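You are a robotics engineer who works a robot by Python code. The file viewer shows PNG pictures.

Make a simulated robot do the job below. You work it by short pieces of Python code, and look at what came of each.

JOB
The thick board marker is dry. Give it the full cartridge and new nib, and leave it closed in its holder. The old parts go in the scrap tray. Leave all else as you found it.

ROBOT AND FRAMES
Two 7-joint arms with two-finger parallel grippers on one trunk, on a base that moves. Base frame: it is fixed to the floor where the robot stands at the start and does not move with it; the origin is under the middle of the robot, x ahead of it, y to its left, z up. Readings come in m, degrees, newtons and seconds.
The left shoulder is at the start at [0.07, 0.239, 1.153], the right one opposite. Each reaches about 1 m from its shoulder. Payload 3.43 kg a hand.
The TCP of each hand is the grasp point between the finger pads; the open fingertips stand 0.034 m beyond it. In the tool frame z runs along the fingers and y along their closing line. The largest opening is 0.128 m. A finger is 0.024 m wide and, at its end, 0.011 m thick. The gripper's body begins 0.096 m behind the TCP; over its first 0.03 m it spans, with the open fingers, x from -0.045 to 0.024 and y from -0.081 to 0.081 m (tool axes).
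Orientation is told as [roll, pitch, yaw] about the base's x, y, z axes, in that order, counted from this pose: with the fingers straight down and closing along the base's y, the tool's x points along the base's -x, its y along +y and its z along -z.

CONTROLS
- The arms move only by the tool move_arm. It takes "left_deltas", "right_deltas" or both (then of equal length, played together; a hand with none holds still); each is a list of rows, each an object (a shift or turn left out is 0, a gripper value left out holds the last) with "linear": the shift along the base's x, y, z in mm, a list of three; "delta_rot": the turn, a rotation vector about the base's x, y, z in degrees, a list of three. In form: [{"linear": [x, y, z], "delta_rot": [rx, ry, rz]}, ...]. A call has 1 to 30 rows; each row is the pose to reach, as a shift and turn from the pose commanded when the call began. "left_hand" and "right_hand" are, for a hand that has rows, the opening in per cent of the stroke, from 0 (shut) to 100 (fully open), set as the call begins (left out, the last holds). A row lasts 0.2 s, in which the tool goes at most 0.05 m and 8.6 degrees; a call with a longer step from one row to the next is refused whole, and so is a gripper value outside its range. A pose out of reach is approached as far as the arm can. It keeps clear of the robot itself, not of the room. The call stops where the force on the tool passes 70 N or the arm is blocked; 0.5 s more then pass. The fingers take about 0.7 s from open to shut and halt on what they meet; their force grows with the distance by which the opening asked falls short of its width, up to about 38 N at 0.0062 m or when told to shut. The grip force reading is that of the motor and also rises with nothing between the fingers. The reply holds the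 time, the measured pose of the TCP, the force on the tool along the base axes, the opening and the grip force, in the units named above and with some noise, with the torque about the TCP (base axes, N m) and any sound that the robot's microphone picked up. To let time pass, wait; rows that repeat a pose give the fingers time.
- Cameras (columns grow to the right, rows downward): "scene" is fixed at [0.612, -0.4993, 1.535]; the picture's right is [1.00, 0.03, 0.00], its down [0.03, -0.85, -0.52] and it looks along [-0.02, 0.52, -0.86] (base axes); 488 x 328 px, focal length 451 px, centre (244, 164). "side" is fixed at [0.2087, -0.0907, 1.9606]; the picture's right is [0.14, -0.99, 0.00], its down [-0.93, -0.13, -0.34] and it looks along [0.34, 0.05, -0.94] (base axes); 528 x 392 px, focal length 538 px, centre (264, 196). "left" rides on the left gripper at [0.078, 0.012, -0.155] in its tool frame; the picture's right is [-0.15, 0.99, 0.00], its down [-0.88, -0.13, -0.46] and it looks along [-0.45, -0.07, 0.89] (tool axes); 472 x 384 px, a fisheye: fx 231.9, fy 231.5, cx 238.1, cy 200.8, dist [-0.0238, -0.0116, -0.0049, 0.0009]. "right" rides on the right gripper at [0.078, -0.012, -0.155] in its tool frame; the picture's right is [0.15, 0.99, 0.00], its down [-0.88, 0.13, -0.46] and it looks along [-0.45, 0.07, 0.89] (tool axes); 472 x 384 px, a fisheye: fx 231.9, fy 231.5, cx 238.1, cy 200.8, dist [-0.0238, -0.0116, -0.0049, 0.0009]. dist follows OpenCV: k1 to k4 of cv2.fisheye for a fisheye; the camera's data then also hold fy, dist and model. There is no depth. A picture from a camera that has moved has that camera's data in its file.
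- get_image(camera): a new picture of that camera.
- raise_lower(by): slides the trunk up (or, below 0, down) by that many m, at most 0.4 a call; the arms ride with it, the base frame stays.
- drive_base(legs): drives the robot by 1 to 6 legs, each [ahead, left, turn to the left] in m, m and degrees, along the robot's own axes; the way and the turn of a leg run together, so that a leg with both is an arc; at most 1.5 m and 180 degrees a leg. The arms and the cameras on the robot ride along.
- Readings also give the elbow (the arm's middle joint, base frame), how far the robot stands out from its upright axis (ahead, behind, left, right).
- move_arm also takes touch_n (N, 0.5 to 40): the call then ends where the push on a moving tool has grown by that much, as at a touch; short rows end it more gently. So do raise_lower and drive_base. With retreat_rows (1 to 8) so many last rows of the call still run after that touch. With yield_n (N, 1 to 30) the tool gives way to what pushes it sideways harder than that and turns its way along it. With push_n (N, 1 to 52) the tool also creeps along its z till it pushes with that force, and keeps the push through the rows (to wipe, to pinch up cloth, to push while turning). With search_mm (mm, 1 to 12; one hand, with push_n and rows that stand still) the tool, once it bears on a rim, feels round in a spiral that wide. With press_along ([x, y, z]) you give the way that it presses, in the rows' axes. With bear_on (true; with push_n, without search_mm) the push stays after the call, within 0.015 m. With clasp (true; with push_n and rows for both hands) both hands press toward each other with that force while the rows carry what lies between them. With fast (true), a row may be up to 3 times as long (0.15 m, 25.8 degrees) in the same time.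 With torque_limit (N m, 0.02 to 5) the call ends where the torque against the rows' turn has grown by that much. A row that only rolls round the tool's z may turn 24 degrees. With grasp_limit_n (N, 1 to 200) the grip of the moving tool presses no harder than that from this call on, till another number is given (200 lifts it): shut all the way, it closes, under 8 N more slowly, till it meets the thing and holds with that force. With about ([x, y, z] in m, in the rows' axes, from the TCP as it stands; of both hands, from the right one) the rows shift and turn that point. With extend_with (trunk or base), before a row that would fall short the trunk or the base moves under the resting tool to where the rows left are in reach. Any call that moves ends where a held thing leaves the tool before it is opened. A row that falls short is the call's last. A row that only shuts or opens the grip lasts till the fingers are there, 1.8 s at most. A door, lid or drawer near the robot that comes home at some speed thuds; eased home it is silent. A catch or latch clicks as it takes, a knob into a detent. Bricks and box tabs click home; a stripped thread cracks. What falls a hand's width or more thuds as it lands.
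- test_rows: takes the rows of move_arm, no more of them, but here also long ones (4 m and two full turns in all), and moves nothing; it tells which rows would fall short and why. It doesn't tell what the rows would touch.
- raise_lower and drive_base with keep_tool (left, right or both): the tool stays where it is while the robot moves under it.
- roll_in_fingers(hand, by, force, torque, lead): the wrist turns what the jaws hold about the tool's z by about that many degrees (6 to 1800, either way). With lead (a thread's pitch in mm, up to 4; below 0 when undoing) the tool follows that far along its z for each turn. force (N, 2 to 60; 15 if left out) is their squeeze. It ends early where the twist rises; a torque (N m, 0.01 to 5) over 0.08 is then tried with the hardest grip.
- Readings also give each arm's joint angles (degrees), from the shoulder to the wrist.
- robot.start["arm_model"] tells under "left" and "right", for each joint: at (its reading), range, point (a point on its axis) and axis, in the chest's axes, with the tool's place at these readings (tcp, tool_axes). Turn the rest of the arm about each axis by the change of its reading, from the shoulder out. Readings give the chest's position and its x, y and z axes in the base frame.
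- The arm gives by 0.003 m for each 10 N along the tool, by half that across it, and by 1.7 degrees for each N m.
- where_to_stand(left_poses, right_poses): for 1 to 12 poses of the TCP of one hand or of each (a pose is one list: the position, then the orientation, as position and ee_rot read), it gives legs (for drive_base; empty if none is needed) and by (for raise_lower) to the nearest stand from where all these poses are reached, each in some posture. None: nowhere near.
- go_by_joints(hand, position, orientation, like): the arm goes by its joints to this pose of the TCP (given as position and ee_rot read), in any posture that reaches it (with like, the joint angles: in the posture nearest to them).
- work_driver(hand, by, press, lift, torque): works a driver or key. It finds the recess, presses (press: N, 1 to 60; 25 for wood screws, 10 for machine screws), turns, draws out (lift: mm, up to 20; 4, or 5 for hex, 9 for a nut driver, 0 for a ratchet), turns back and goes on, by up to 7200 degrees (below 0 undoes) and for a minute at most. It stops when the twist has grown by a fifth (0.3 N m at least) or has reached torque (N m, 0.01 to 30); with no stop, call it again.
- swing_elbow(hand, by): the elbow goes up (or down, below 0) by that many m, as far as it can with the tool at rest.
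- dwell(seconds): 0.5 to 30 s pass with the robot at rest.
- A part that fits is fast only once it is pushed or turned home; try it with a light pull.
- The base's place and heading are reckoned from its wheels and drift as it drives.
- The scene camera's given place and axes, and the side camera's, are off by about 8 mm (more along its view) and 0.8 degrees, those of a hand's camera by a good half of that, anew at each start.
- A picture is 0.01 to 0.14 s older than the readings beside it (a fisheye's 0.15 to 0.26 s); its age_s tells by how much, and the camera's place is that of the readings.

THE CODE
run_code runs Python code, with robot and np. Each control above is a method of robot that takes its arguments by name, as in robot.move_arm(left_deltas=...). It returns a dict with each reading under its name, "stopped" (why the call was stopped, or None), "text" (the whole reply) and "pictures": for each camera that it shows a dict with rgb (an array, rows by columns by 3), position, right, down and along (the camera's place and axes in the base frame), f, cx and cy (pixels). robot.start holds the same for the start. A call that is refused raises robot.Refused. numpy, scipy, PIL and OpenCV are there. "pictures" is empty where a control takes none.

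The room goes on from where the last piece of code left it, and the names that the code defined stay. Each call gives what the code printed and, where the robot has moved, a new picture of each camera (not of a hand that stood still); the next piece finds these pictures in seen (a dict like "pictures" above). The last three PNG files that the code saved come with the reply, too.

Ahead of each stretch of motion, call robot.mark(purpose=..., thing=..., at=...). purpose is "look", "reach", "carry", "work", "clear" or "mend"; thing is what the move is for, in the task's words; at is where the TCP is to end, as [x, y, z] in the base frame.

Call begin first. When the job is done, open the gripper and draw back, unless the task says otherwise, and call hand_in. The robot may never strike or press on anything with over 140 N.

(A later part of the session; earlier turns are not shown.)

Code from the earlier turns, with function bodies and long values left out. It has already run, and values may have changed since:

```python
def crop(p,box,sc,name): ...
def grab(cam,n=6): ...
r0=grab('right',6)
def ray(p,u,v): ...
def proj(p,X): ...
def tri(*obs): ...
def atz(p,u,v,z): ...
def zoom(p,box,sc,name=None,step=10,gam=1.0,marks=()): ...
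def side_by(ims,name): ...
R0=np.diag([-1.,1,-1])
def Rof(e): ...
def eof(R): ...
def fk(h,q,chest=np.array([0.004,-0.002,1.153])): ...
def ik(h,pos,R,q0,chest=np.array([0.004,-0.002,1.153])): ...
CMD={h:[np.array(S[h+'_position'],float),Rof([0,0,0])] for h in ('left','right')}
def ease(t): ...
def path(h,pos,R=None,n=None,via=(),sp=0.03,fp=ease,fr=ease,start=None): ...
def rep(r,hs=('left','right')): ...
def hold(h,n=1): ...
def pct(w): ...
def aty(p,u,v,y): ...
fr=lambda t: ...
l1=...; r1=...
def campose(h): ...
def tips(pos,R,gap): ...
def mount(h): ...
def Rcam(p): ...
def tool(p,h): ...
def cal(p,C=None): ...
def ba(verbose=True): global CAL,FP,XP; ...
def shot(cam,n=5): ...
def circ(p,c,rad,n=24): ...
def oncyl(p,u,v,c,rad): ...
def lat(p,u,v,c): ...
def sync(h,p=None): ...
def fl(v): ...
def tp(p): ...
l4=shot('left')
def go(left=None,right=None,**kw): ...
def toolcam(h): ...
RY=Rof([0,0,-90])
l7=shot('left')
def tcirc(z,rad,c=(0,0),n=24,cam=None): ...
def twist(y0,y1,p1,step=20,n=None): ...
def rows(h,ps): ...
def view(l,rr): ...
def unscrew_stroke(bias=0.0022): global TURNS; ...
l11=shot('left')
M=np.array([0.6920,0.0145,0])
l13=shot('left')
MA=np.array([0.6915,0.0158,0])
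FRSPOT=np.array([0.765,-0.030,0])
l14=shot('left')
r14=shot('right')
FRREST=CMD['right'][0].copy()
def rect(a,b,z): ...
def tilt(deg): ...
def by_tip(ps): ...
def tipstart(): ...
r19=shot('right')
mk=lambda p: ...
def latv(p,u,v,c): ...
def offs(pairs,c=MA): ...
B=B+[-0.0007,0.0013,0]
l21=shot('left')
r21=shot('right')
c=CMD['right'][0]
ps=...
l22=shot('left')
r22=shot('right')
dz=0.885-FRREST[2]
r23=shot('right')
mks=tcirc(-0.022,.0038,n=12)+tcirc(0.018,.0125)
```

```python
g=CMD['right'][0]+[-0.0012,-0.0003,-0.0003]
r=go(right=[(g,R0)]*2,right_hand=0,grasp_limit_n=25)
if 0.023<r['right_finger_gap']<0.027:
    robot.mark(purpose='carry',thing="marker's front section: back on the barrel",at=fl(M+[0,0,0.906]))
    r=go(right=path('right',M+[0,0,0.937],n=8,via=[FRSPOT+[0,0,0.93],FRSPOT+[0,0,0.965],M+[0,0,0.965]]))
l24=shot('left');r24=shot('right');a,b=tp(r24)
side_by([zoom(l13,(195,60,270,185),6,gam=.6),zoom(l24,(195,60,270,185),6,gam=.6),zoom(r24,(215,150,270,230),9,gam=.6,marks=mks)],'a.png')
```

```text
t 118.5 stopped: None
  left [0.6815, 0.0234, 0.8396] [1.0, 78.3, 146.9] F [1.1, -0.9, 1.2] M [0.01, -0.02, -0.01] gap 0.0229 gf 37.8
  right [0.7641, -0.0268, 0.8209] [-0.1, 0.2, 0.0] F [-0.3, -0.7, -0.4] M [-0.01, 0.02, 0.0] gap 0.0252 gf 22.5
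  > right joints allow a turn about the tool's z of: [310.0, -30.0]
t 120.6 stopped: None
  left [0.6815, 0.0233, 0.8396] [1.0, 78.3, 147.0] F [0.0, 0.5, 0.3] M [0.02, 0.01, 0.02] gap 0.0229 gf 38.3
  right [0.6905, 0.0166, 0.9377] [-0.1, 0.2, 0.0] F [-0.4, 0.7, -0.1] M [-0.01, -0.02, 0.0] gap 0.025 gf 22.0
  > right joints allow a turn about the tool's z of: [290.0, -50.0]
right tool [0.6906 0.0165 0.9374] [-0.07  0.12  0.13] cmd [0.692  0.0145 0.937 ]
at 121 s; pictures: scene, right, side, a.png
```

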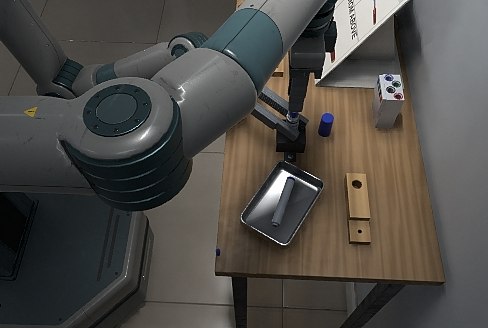

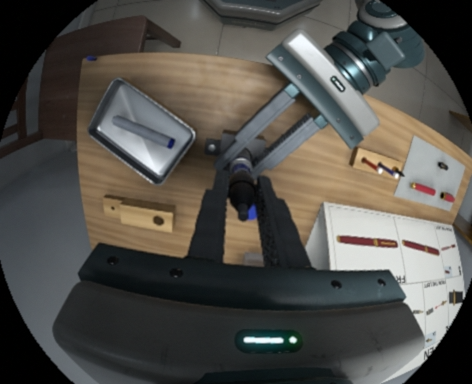

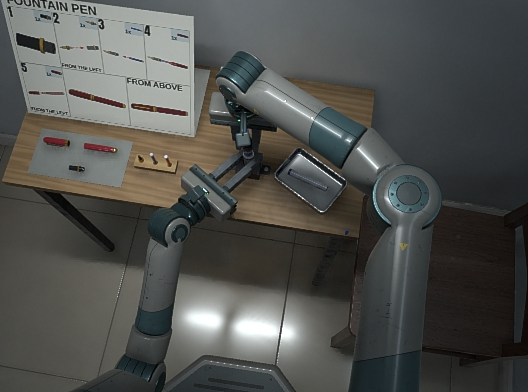

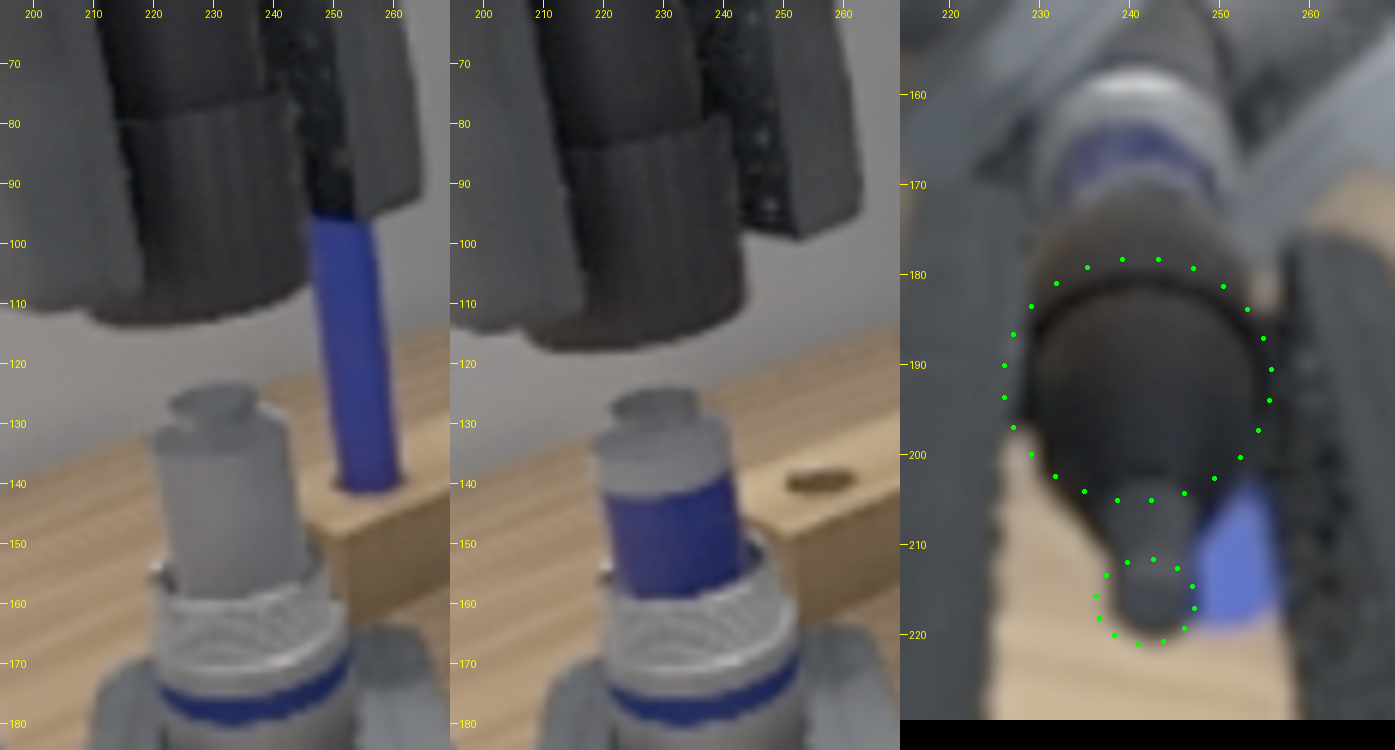

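```python
l25=shot('left');r25=shot('right');a,b=tp(r25);print(l25['age_s'])
print(np.abs(l25['rgb'].astype(int)-l24['rgb'])[60:185,195:270].max(), oncyl(l25,227,117.7,MA,.0128))
def prof(p,row,x0,x1):print(row,[(x,int(p['rgb'][row-1:row+2,x].mean())) for x in range(x0,x1)])
prof(l25,108,238,249);prof(l25,115,203,214)
print(lat(l25,243.7,108,MA),lat(l25,206.5,114,MA),lat(l13,246,104,MA),lat(l13,208.5,110,MA),lat(l4,250.5,150,MA),lat(l4,215.7,153,MA))
side_by([zoom(l4,(195,60,270,185),6,gam=.6),zoom(l25,(195,60,270,185),6,gam=.6),zoom(r25,(215,150,270,230),9,gam=.6,marks=tcirc(0.077,.012)+tcirc(0.069,.0105))],'a.png')
```

```text
right tool [0.6906 0.0165 0.9374] [-0.07  0.12  0.13] cmd [0.692  0.0145 0.937 ]
0.213
4 0.8987
108 [(238, 14), (239, 14), (240, 15), (241, 15), (242, 13), (243, 21), (244, 47), (245, 73), (246, 88), (247, 87), (248, 86)]
115 [(203, 58), (204, 62), (205, 68), (206, 68), (207, 49), (208, 32), (209, 22), (210, 20), (211, 21), (212, 19), (213, 18)]
(11.24, 0.8997) (-12.96, 0.9) (13.13, 0.9025) (-11.21, 0.9025) (12.16, 0.87) (-11.98, 0.8722)
at 121 s; pictures: a.png
```

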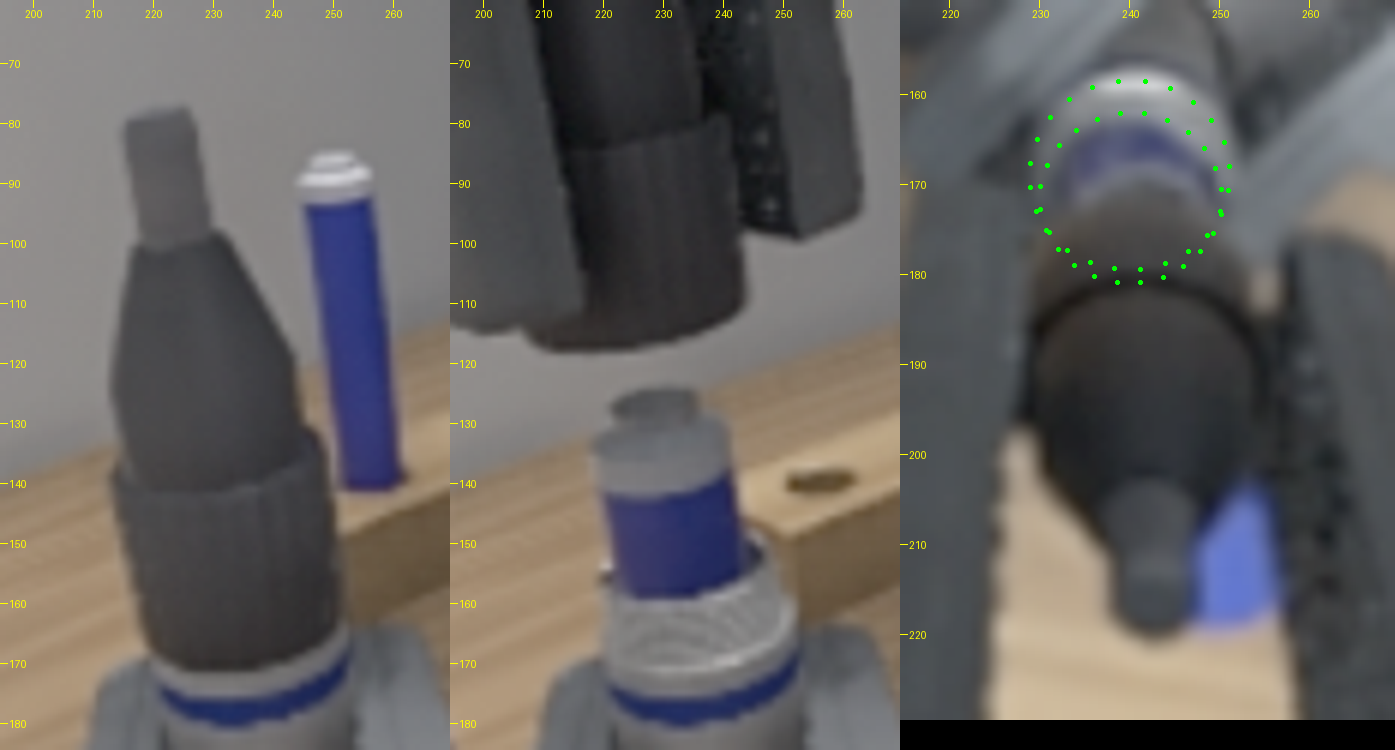

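```python
M=M+[-0.0007,-0.0003,0]
ps=[(M+[0,0,0.932],R0)]
ps+=path('right',M+[0,0,0.911],n=4,start=ps[-1],fp=lambda t:t)
ps+=path('right',M+[0,0,0.902],n=5,start=ps[-1],fp=lambda t:t)
r=go(right=ps,touch_n=3.5)
l26=shot('left');r26=shot('right');a,b=tp(r26)
side_by([zoom(l11,(195,60,270,185),6,gam=.6),zoom(l26,(195,60,270,185),6,gam=.6),zoom(r26,(215,150,270,230),9,gam=.6,marks=mks)],'a.png')
```

```text
t 123.2 stopped: stopped in row 10 (right hand): the force on the tool changed by as much as was asked; the commanded pose now lies on the row's line, as far along as the tool got
  left [0.6815, 0.0233, 0.8396] [0.9, 78.3, 146.8] F [0.3, -0.3, 1.1] M [0.02, -0.04, 0.0] gap 0.0229 gf 38.1
  right [0.689, 0.0161, 0.9064] [-0.1, 0.2, 0.1] F [0.4, -1.0, 0.6] M [-0.03, 0.03, -0.01] gap 0.025 gf 22.3
  > right joints allow a turn about the tool's z of: [290.0, -50.0]
  > stopped in row 10 (right hand): the force on the tool changed by as much as was asked; the commanded pose now lies on the row's line, as far along as the tool got
right tool [0.6897 0.0162 0.9066] [-0.09  0.11  0.14] cmd [0.6913 0.0142 0.9064]
at 123 s; pictures: scene, right, side, a.png
```

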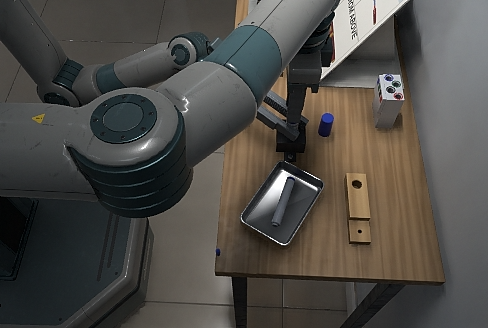

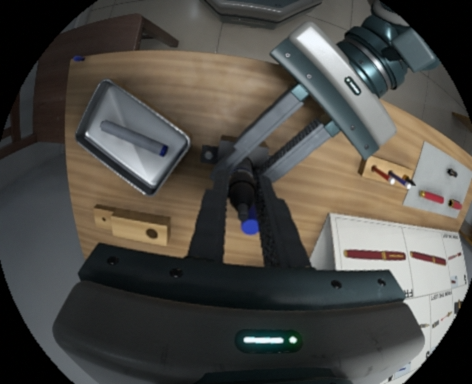

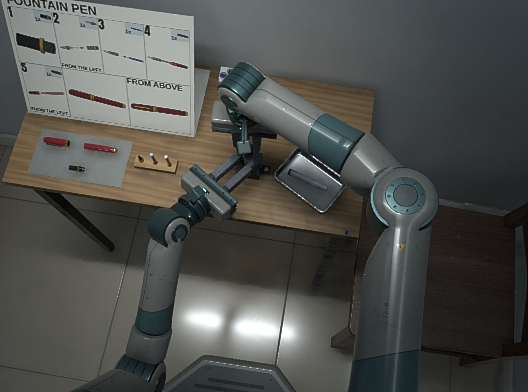

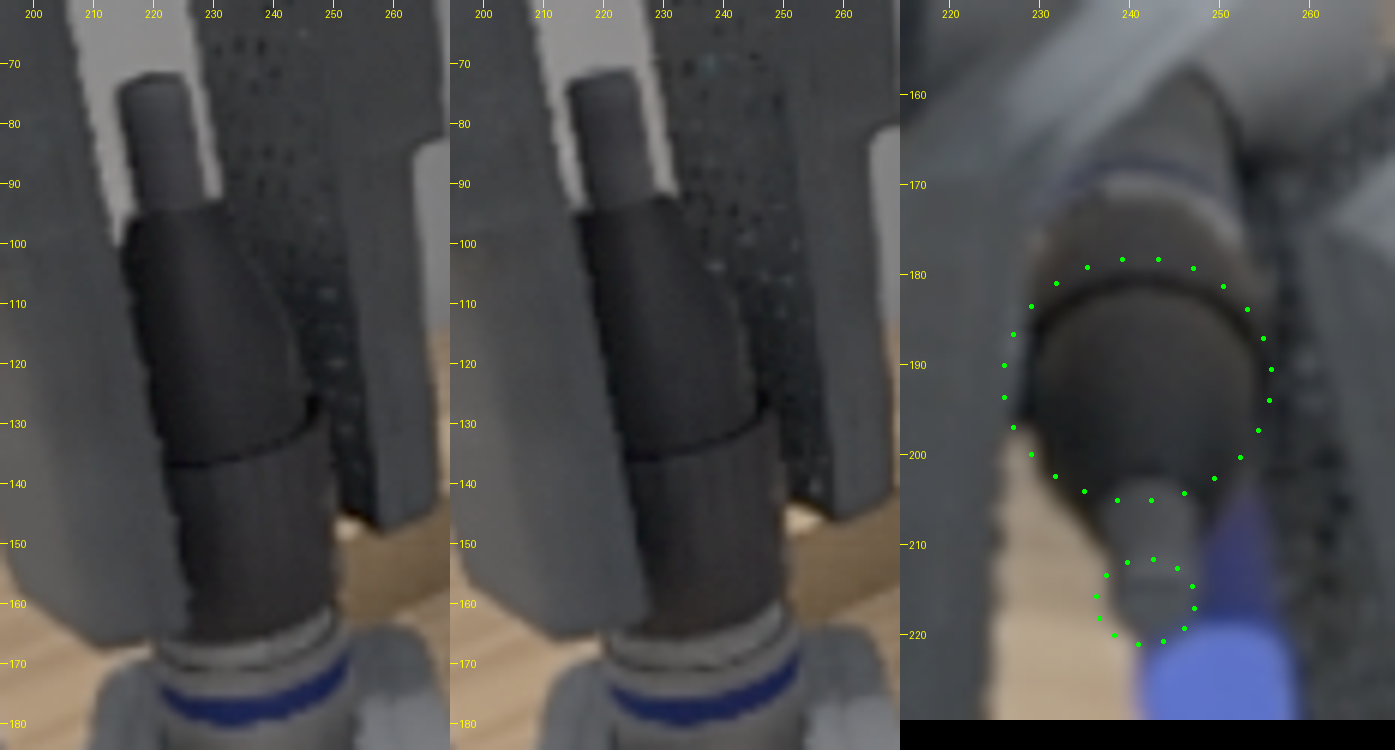

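```python
robot.mark(purpose='work',thing="marker's front section: screw on",at=fl(M+[0,0,0.902]))
ZS=0.9064
ps=[(M+[0,0,ZS-0.0013],R0)];sv=list(CMD['right']);CMD['right']=list(ps[0]);ps+=twist(0,-270,M+[0,0,ZS-0.0013-0.0011],step=18);CMD['right']=sv
r=go(right=ps,torque_limit=0.2)
l27=shot('left');r27=shot('right');a,b=tp(r27)
side_by([zoom(l26,(195,60,270,185),6,gam=.6),zoom(l27,(195,60,270,185),6,gam=.6),zoom(r27,(215,150,270,230),9,gam=.6,marks=mks)],'a.png')
```

```text
t 127.0 stopped: None
  left [0.6813, 0.0233, 0.8396] [-0.3, 78.6, 145.7] F [0.2, -0.6, 0.6] M [0.08, -0.2, 0.0] gap 0.0229 gf 37.9
  right [0.6904, 0.0147, 0.9057] [-0.4, -0.2, 90.1] F [1.5, 2.6, 2.6] M [0.09, 0.03, 0.05] gap 0.025 gf 21.9
  > right joints allow a turn about the tool's z of: [20.0, -320.0]
right tool [0.6896 0.0148 0.9058] [-0.33 -0.15 90.12] cmd [0.6913 0.0142 0.904 ]
at 127 s; pictures: scene, right, side, a.png
```

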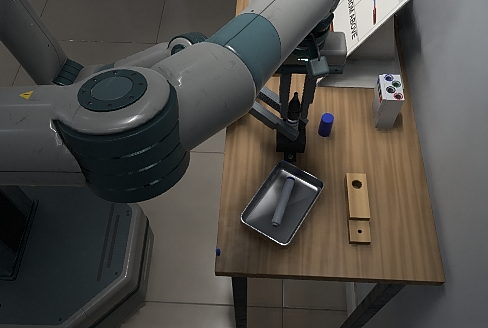

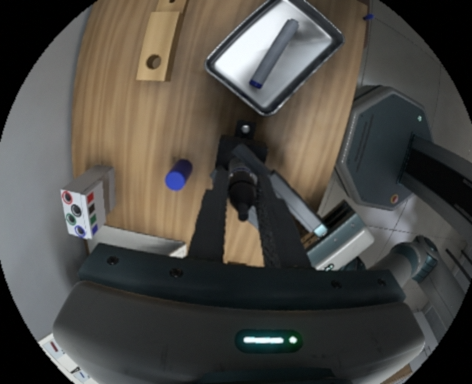

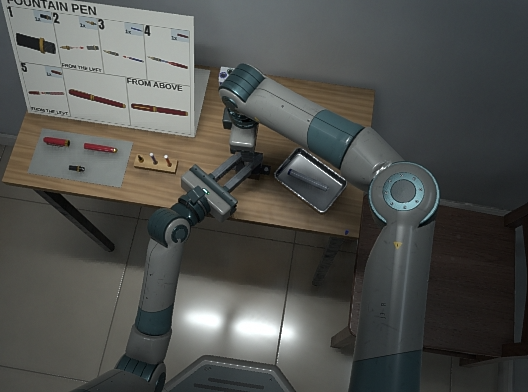

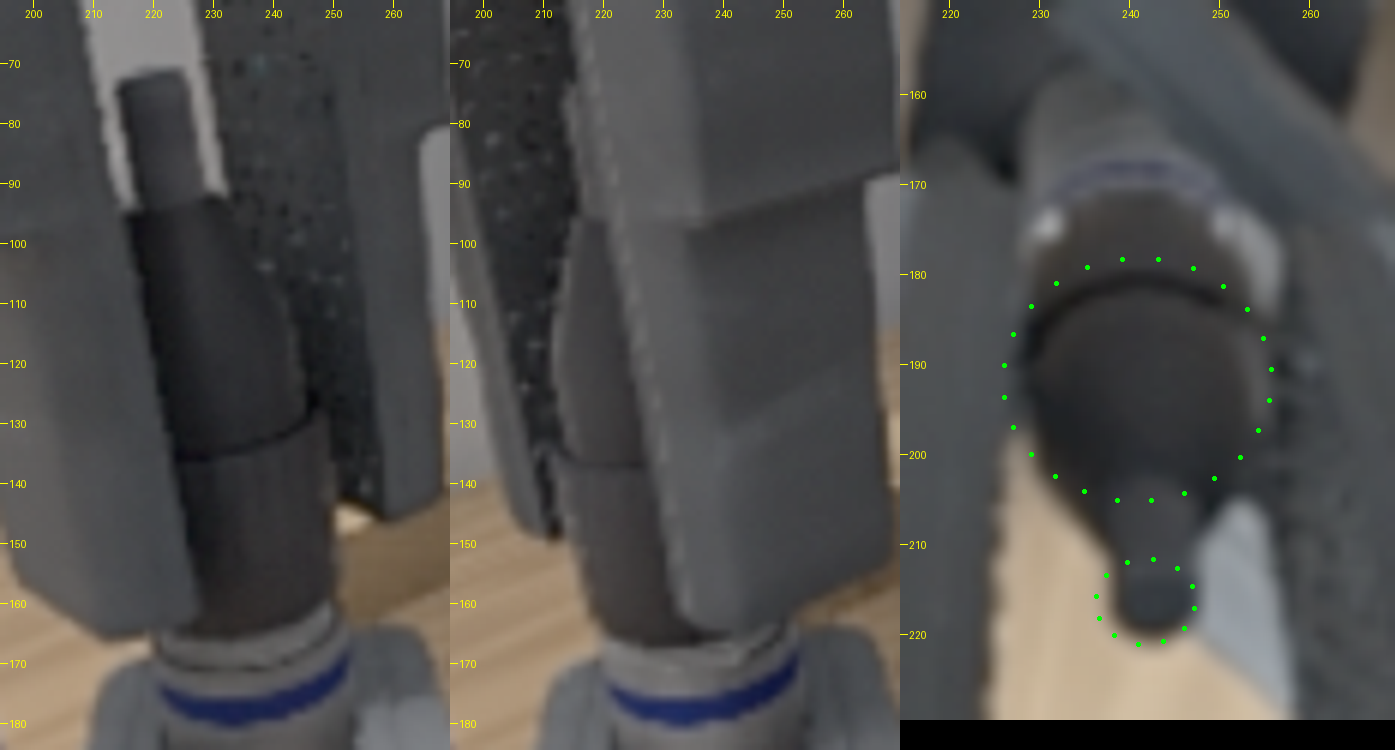

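```python
M=M+[0.0003,0.0004,0];ON=0.75
def screw_stroke(step=20,tl=0.2,lim=25,y1=-270):
    global ON
    z=max(ZS-ON*0.0015,0.9022)
    r=go(right=hold('right')+twist(-270,0,M+[0,0,z]),right_hand=pct(0.036))
    if r['stopped']:return r
    r=go(right=hold('right')+twist(0,y1,M+[0,0,z-0.0016],step=step),right_hand=0,torque_limit=tl,grasp_limit_n=lim);ON+=0.75
    return r
r=screw_stroke()
l28=shot('left')
if not r['stopped']: r=screw_stroke()
l29=shot('left');r29=shot('right');a,b=tp(r29)
side_by([zoom(l7,(195,60,270,185),6,gam=.6),zoom(l28,(195,60,270,185),6,gam=.6),zoom(l29,(195,60,270,185),6,gam=.6)],'a.png')
```

```text
t 130.8 stopped: None
  left [0.6815, 0.0234, 0.8396] [1.0, 78.3, 146.8] F [-0.4, -0.3, 1.7] M [-0.03, -0.04, 0.01] gap 0.0229 gf 38.5
  right [0.6893, 0.017, 0.9042] [-0.3, 0.0, 0.2] F [0.0, 0.8, -0.3] M [-0.02, 0.0, 0.0] gap 0.036 gf 0.0
  > right joints allow a turn about the tool's z of: [290.0, -50.0]
t 135.1 stopped: None
  left [0.6812, 0.0235, 0.8396] [0.3, 78.6, 146.3] F [-1.2, 0.6, 0.2] M [0.03, -0.23, 0.01] gap 0.0229 gf 38.2
  right [0.6898, 0.0178, 0.9026] [-0.4, 0.1, 90.0] F [3.4, 0.7, 0.6] M [0.01, -0.08, 0.02] gap 0.0248 gf 22.3
  > right joints allow a turn about the tool's z of: [20.0, -320.0]
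t 138.9 stopped: None
  left [0.6814, 0.0234, 0.8396] [0.9, 78.3, 146.9] F [0.1, -0.8, 1.2] M [0.01, -0.02, 0.03] gap 0.0229 gf 38.0
  right [0.6893, 0.0181, 0.9025] [-0.2, 0.2, 0.3] F [-0.8, 0.9, -0.4] M [0.01, 0.0, 0.01] gap 0.0358 gf 0.1
  > right joints allow a turn about the tool's z of: [290.0, -50.0]
t 143.0 stopped: None
  left [0.6812, 0.0237, 0.8396] [1.1, 78.6, 147.0] F [-0.7, 1.2, 0.6] M [-0.09, -0.13, 0.0] gap 0.0229 gf 38.0
  right [0.6905, 0.0162, 0.9024] [-0.2, 0.3, 89.9] F [1.8, -1.7, 1.9] M [-0.05, -0.06, 0.01] gap 0.0247 gf 22.3
  > right joints allow a turn about the tool's z of: [20.0, -320.0]
right tool [0.6903 0.0167 0.9034] [-0.35  0.16 89.94] cmd [0.6916 0.0146 0.9026]
at 143 s; pictures: scene, side, a.png
```

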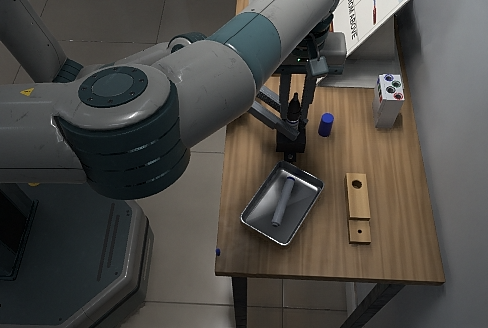

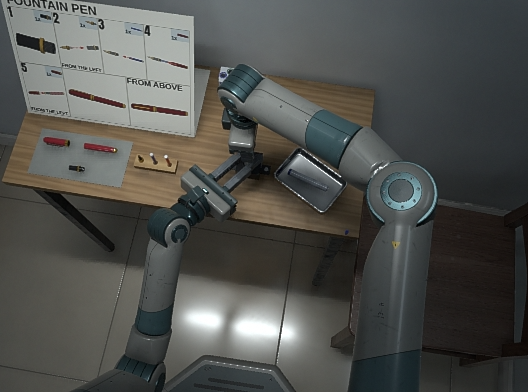

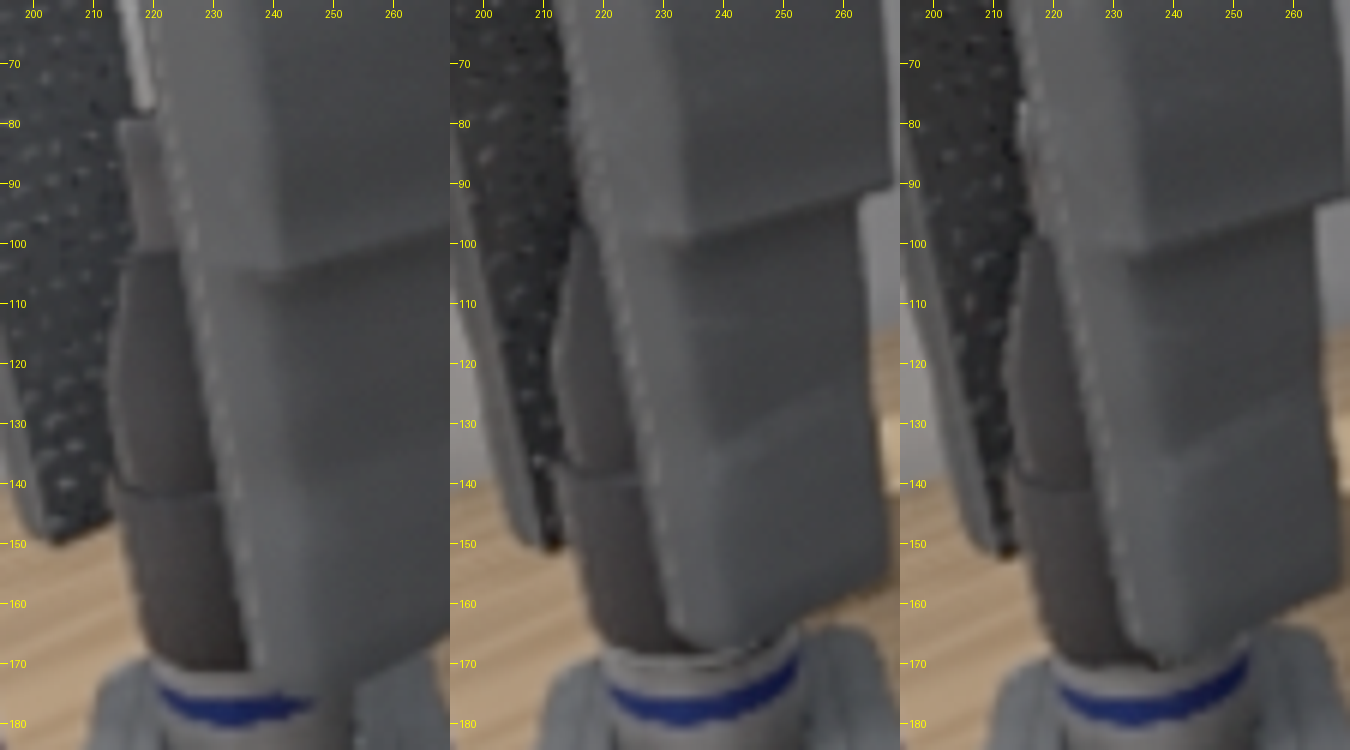

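```python
r=screw_stroke(step=9.4,tl=0.2)
l30=shot('left');r30=shot('right');a,b=tp(r30)
side_by([zoom(l4,(195,60,270,225),6,gam=.6),zoom(l30,(195,60,270,225),6,gam=.6),zoom(r30,(215,150,270,230),9,gam=.6,marks=mks)],'a.png')
```

```text
t 146.8 stopped: None
  left [0.6815, 0.0233, 0.8396] [1.0, 78.3, 146.9] F [-0.5, -0.2, 0.6] M [0.0, -0.03, -0.02] gap 0.0229 gf 38.0
  right [0.6894, 0.0145, 0.9019] [-0.1, 0.2, 0.1] F [-0.2, 1.6, -0.2] M [-0.01, 0.0, 0.02] gap 0.0357 gf 0.1
  > right joints allow a turn about the tool's z of: [290.0, -50.0]
t 153.7 stopped: None
  left [0.6811, 0.0237, 0.8396] [0.1, 78.6, 145.7] F [-1.1, 0.6, 0.7] M [0.06, -0.22, -0.16] gap 0.0229 gf 37.8
  right [0.6896, 0.0157, 0.9016] [-0.2, 0.1, 90.3] F [3.6, -0.1, 0.5] M [0.04, -0.09, 0.15] gap 0.0249 gf 22.3
  > right joints allow a turn about the tool's z of: [20.0, -320.0]
right tool [0.6896 0.0158 0.9018] [-2.600e-01  2.000e-02  9.021e+01] cmd [0.6916 0.0146 0.9014]
at 154 s; pictures: scene, side, a.png
```

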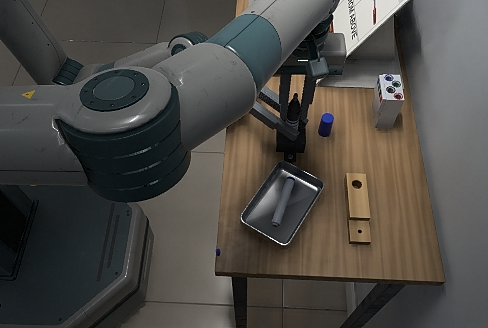

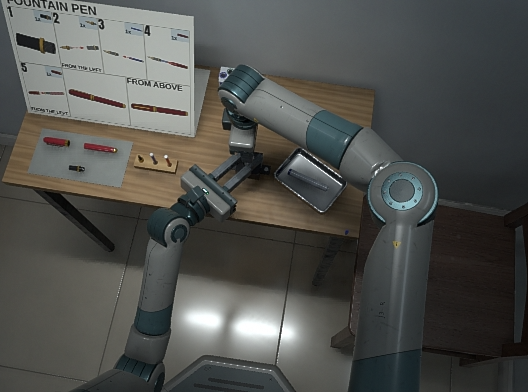

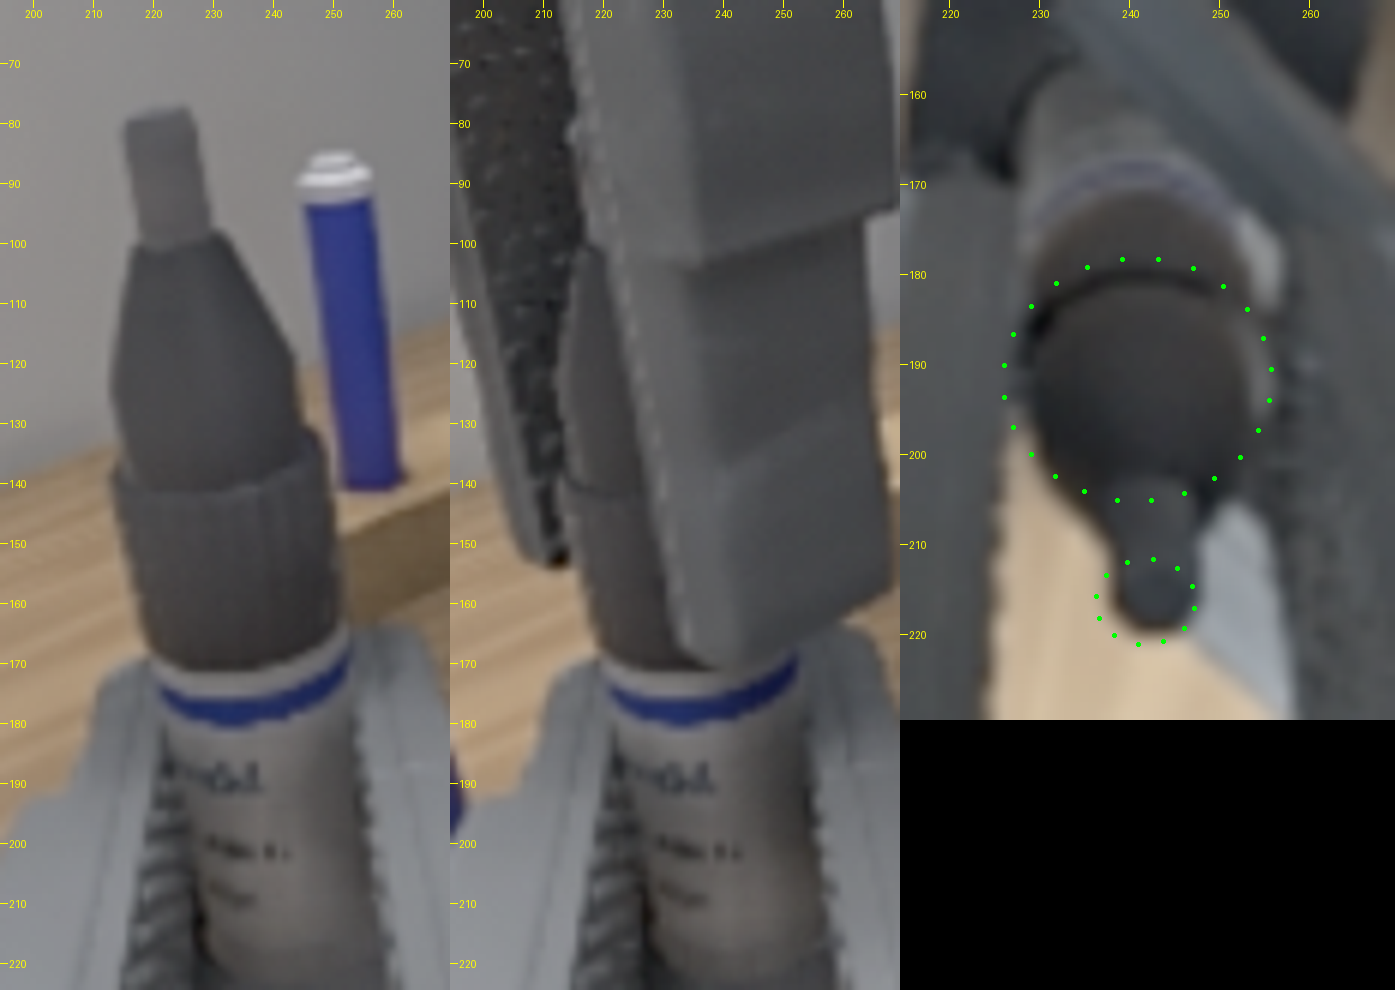

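```python
ps=twist(-270,-288,CMD['right'][0]+[0.0004,0,0],n=5)
r=go(right=ps+ps[-1:]*2,torque_limit=0.15)
l31=shot('left');r31=shot('right');a,b=tp(r31)
side_by([zoom(l30,(205,90,255,215),8,gam=.5),zoom(l31,(205,90,255,215),8,gam=.5),zoom(l7,(205,90,255,215),8,gam=.5)],'a.png')
```

```text
t 155.9 stopped: stopped in row 7 (right hand): the torque grew by the amount asked; the commanded pose is now the measured one
  left [0.6813, 0.0235, 0.8396] [-0.6, 78.5, 144.8] F [1.3, -0.1, -0.1] M [0.03, -0.06, 0.0] gap 0.0229 gf 38.0
  right [0.6903, 0.0165, 0.901] [-0.4, -0.2, 72.9] F [1.1, 0.7, -0.2] M [-0.01, -0.01, 0.04] gap 0.024 gf 20.4
  > right joints allow a turn about the tool's z of: [0.0, -340.0]
  > stopped in row 7 (right hand): the torque grew by the amount asked; the commanded pose is now the measured one
right tool [0.6913 0.0157 0.9013] [-0.44 -0.36 72.81] cmd [0.692  0.0146 0.9014]
at 156 s; pictures: scene, right, side, a.png
```

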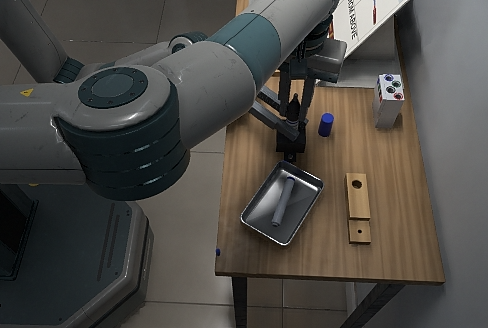

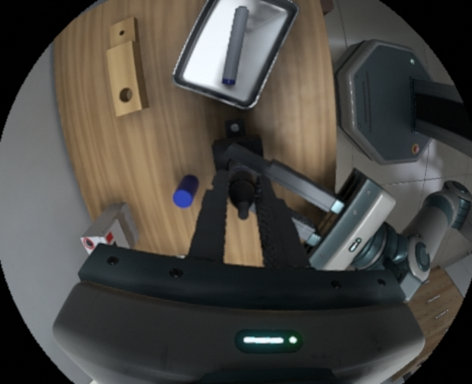

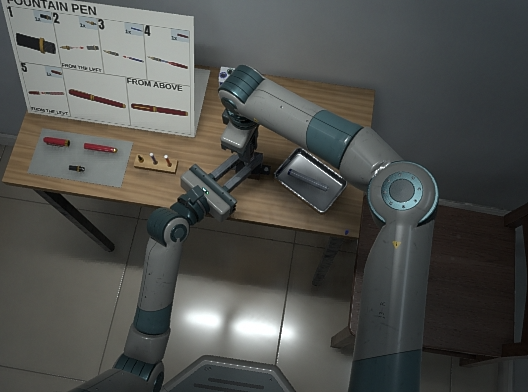

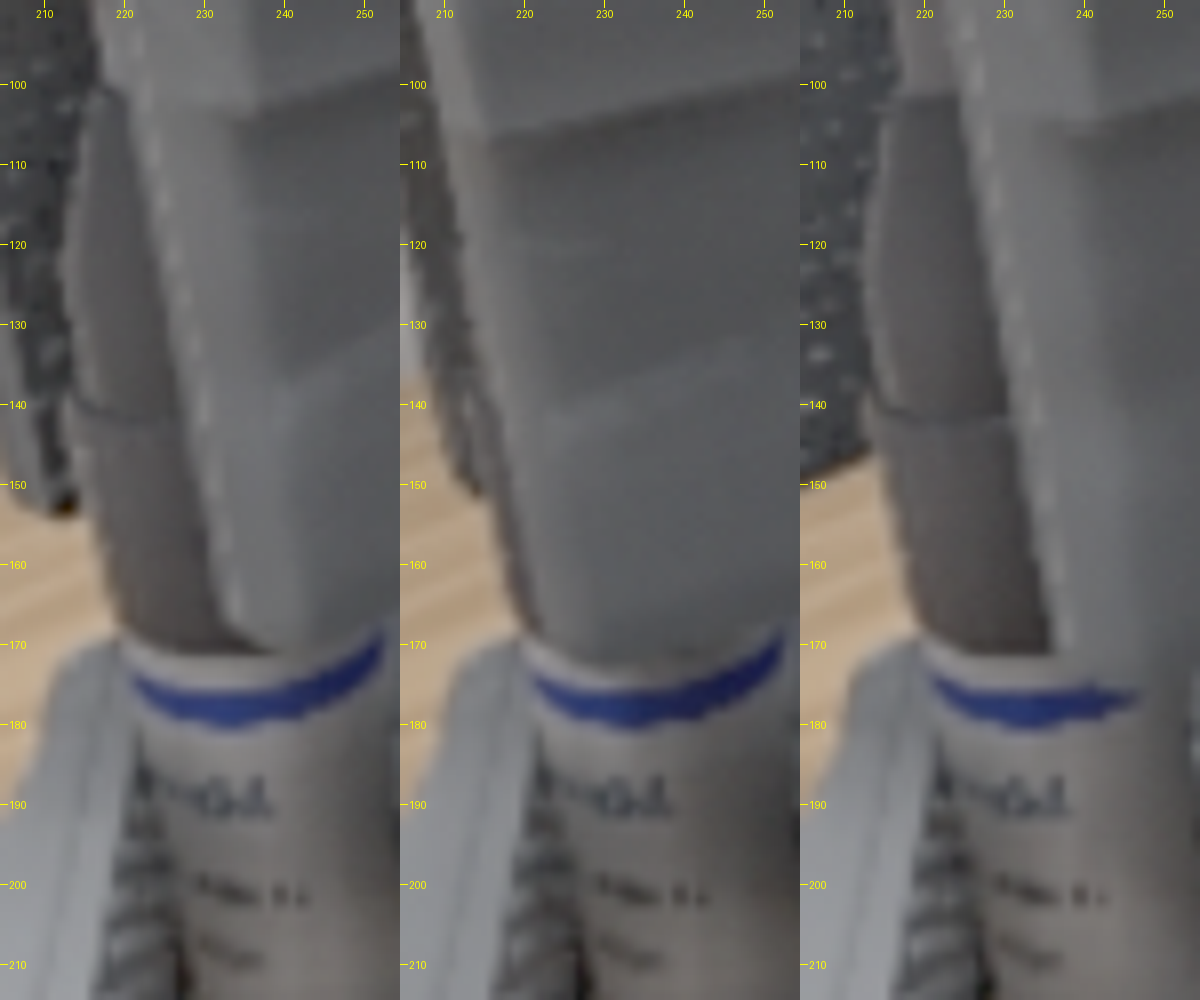

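```python
CMD['right']=[np.array([0.6925,0.0147,0.901]),Rof([-0.42,-0.28,72.85])]
RN=Rof([0,0,-180])
robot.mark(purpose='reach',thing='old nib',at=fl(M+[0,0,0.9445]))
ps=twist(-287.15,-180,M+[0.0005,0,0.9445],n=15)
print(robot.test_rows(right_deltas=rows('right',ps+[(np.array([0.65,-0.12,0.83]),RN),(np.array([0.561,-0.226,0.88]),RN),(np.array([0.561,-0.226,0.825]),RN)]))['text'])
r=go(right=hold('right')+ps+ps[-1:],right_hand=pct(0.033))
l32=shot('left');r32=shot('right');a,b=tp(r32)
side_by([zoom(l32,(175,50,275,185),7,gam=.6),zoom(r32,(215,150,270,215),13,gam=.6,marks=tcirc(0.0225,.0038,n=12)+tcirc(0.0625,.0125))],'a.png')
```

```text
every row is in reach
t 159.9 stopped: None
  left [0.6813, 0.0235, 0.8396] [-0.5, 78.5, 144.9] F [0.7, 0.9, 1.4] M [0.02, -0.01, 0.04] gap 0.0229 gf 38.1
  right [0.6891, 0.0163, 0.9443] [0.0, -0.3, -179.6] F [0.1, -0.8, 0.8] M [0.0, -0.01, 0.0] gap 0.0333 gf 0.0
  > right joints allow a turn about the tool's z of: [110.0, -230.0]
right tool [0.689  0.0145 0.9464] [ 4.0000e-02 -4.6000e-01 -1.7982e+02] cmd [0.6921 0.0146 0.9445]
at 160 s; pictures: scene, right, side, a.png
```

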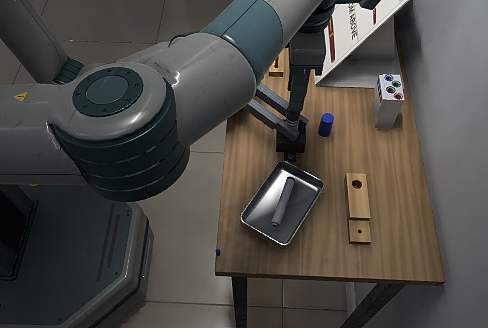

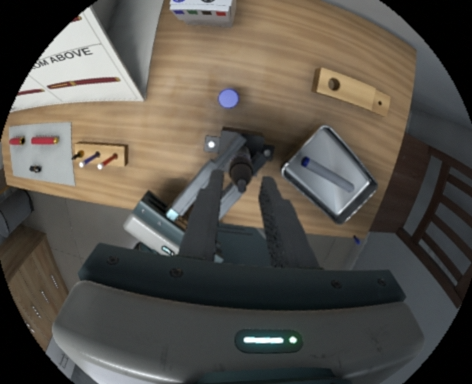

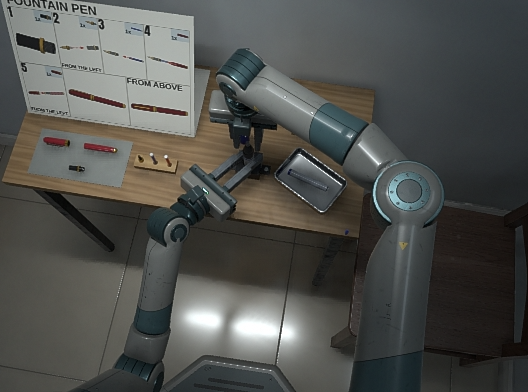

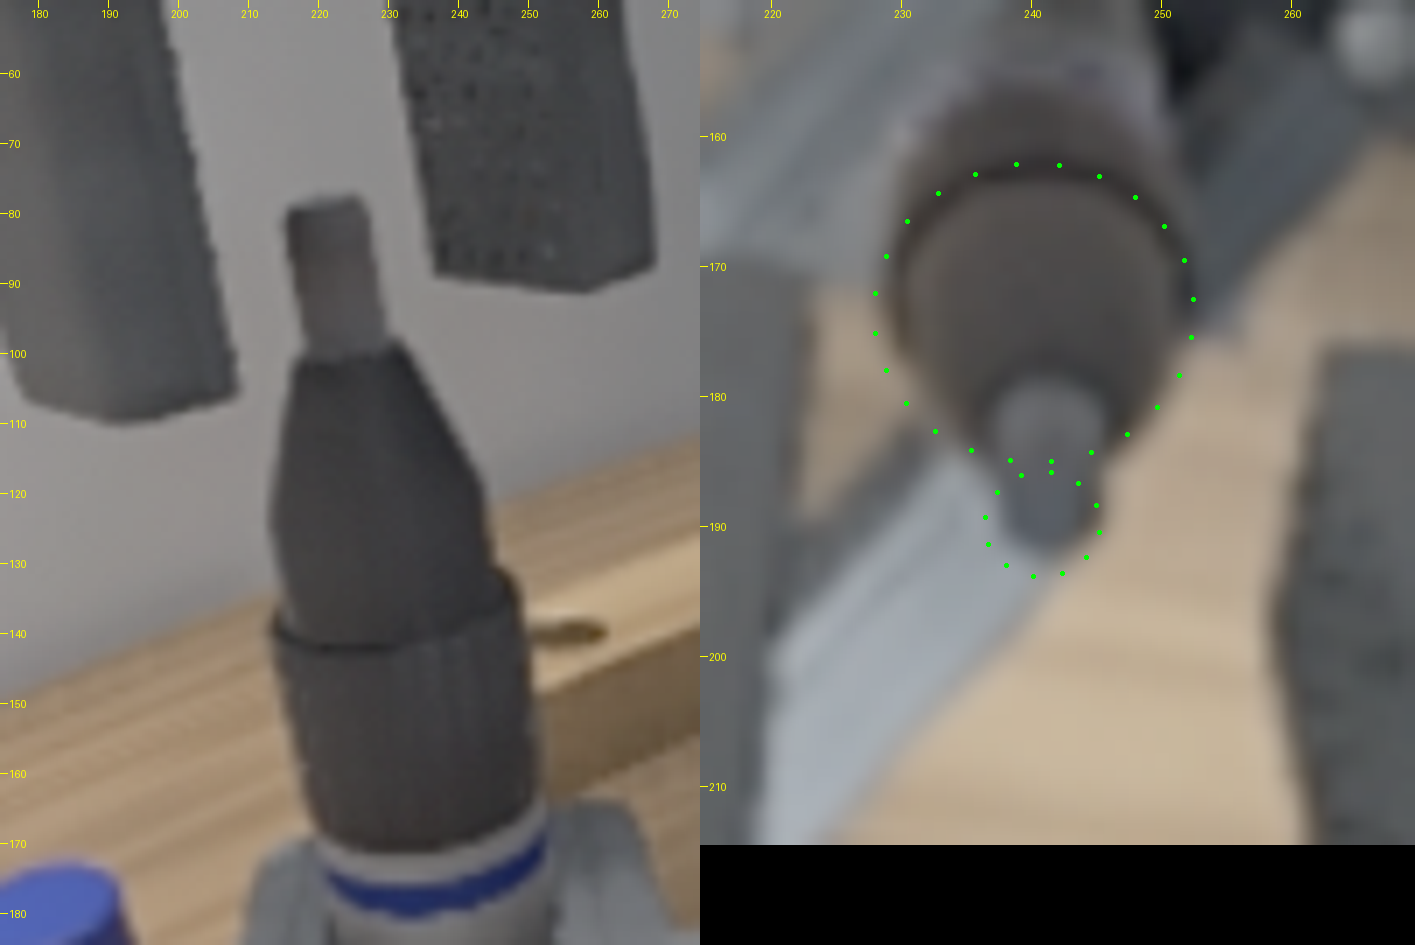

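```python
NIBGRIP=CMD['right'][0].copy()
r=go(right=hold('right'),right_hand=0,grasp_limit_n=18)
l33=shot('left');r33=shot('right')
if 0.004<r['right_finger_gap']<0.009:
    robot.mark(purpose='work',thing='old nib: pull out',at=fl(NIBGRIP+[0,0,0.02]))
    ps=path('right',NIBGRIP+[0,0,0.02],n=5)
    r=go(right=ps+ps[-1:],touch_n=25)
l34=shot('left');r34=shot('right');a,b=tp(r34)
side_by([zoom(l33,(195,40,255,125),7,gam=.6),zoom(l34,(195,40,255,125),7,gam=.6),zoom(r33,(222,150,262,200),10,gam=.6),zoom(r34,(222,150,262,200),10,gam=.6)],'a.png')
```

```text
t 161.4 stopped: None
  left [0.6812, 0.0235, 0.8396] [-0.7, 78.6, 144.7] F [-0.9, -0.3, 0.3] M [0.01, -0.09, -0.01] gap 0.0229 gf 38.1
  right [0.6892, 0.0162, 0.9438] [0.0, -0.2, -179.6] F [0.4, -0.4, 0.8] M [-0.03, -0.07, 0.01] gap 0.0066 gf 20.5
  > right joints allow a turn about the tool's z of: [110.0, -230.0]
t 162.9 stopped: None
  left [0.6813, 0.0234, 0.8396] [-0.4, 78.5, 145.0] F [0.6, -0.1, 0.3] M [-0.01, 0.02, -0.02] gap 0.0229 gf 38.4
  right [0.6881, 0.0163, 0.9647] [-0.1, -0.2, -179.5] F [0.5, 0.1, -0.2] M [-0.02, 0.0, -0.02] gap 0.0066 gf 20.4
  > right joints allow a turn about the tool's z of: [110.0, -230.0]
  > heard: pop
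right tool [0.6883 0.015  0.9657] [-1.0000e-01 -3.6000e-01 -1.7968e+02] cmd [0.6921 0.0146 0.9645]
at 163 s; pictures: scene, right, side, a.png
```

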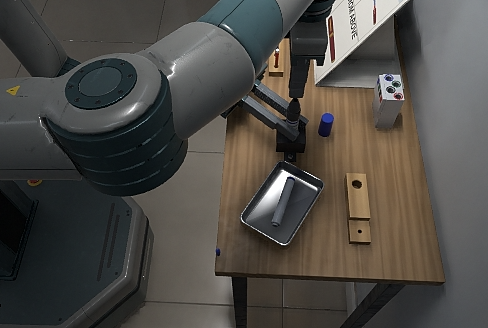

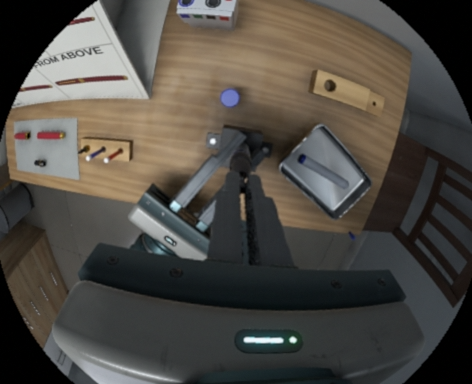

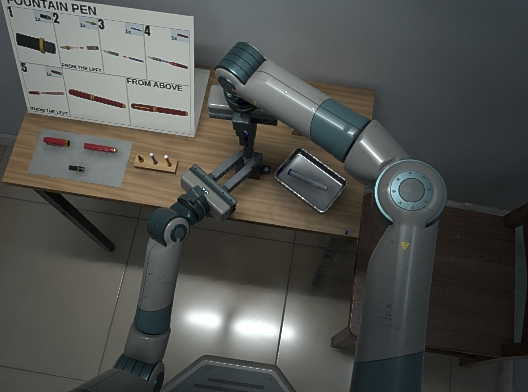

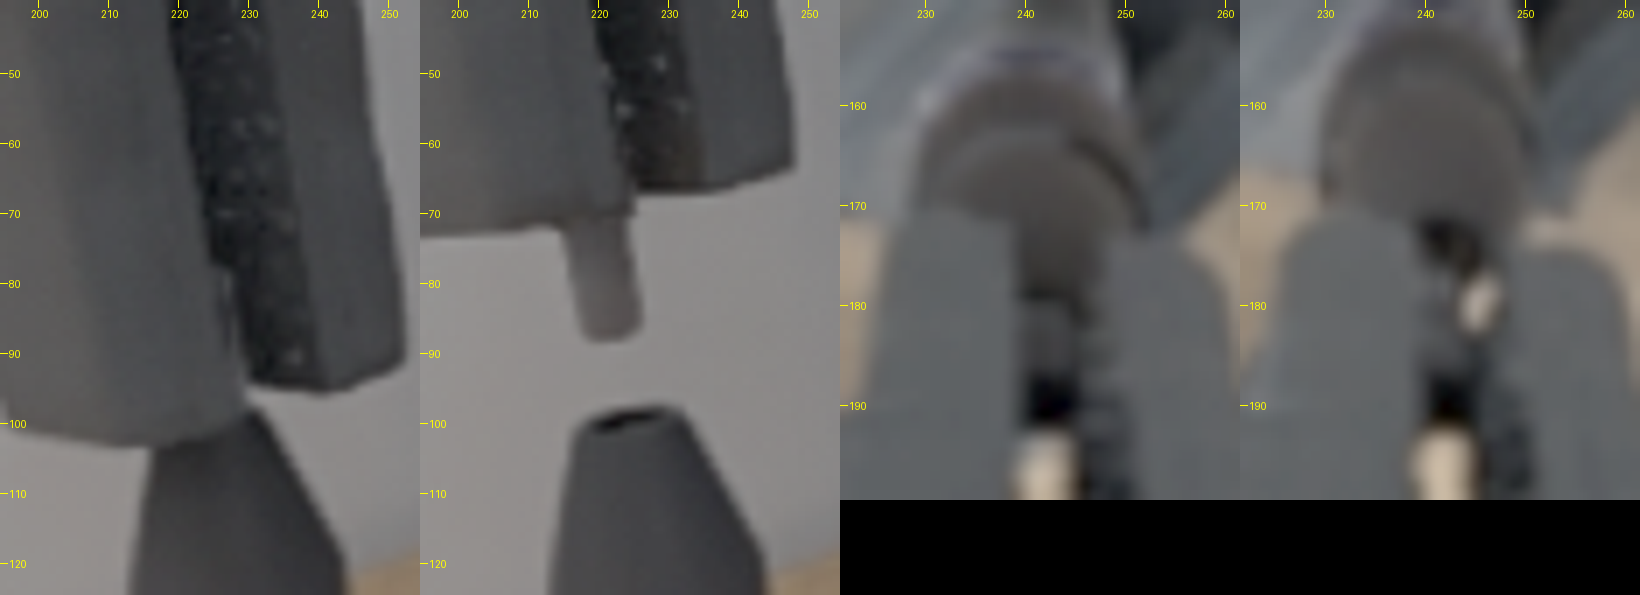

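```python
def blue(p,box,th=12):
    a=p['rgb'][box[1]:box[3],box[0]:box[2]].astype(float);w=np.clip(a[...,2]-a[...,0]-th,0,None);ys,xs=np.mgrid[box[1]:box[3],box[0]:box[2]]
    return float((w*xs).sum()/w.sum()),float((w*ys).sum()/w.sum())
sc2=shot('scene');sd2=shot('side')
print('cart in tray',atz(cal(r23),196,95,0.789),atz(cal(r23),98,63,0.789),atz(cal(sc2),290.5,178,0.789),atz(cal(sc2),276,226,0.789))
obs=[(r32,(348,232,366,250)),(r34,(343,228,360,245)),(r19,(82,203,100,222)),(r25,(82,50,102,66)),(r26,(68,50,88,66)),(r29,(358,8,380,26)),(r1,(100,54,120,70)),(r0,(264,208,280,226)),(l1,(404,155,420,180)),(l34,(436,166,454,192))]
for p,b in obs:
    u,v=blue(p,b);print(p['cam'],round(u,1),round(v,1),atz(cal(p),u,v,0.801))
print(tri(*[(cal(p),*blue(p,b)) for p,b in obs]))
side_by([zoom(l34,(425,160,465,200),16,gam=.6),zoom(r34,(270,115,380,250),5,gam=.8)],'a.png')
```

```text
cart in tray [ 0.6907 -0.0764  0.789 ] [ 0.6608 -0.1745  0.789 ] [ 0.6914 -0.0773  0.789 ] [ 0.6627 -0.1756  0.789 ]
right 357.3 241.4 [ 0.5644 -0.2255  0.801 ]
right 352.2 236.8 [ 0.5618 -0.223   0.801 ]
right 89.0 213.0 [ 0.5623 -0.2275  0.801 ]
right 89.7 57.7 [ 0.562  -0.2204  0.801 ]
right 76.9 57.9 [ 0.5627 -0.2225  0.801 ]
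right 368.1 13.7 [ 0.5622 -0.2188  0.801 ]
right 108.7 61.2 [ 0.563  -0.2239  0.801 ]
right 272.5 219.1 [ 0.5609 -0.2276  0.801 ]
left 412.5 164.6 [ 0.5602 -0.2216  0.801 ]
left 444.2 175.9 [ 0.5627 -0.2182  0.801 ]
(array([ 0.5618, -0.2252,  0.7984]), [0.0024, 0.0015, 0.0033, 0.0024, 0.0006, 0.0046, 0.001, 0.0018, 0.0011, 0.001])
at 163 s; pictures: a.png
```

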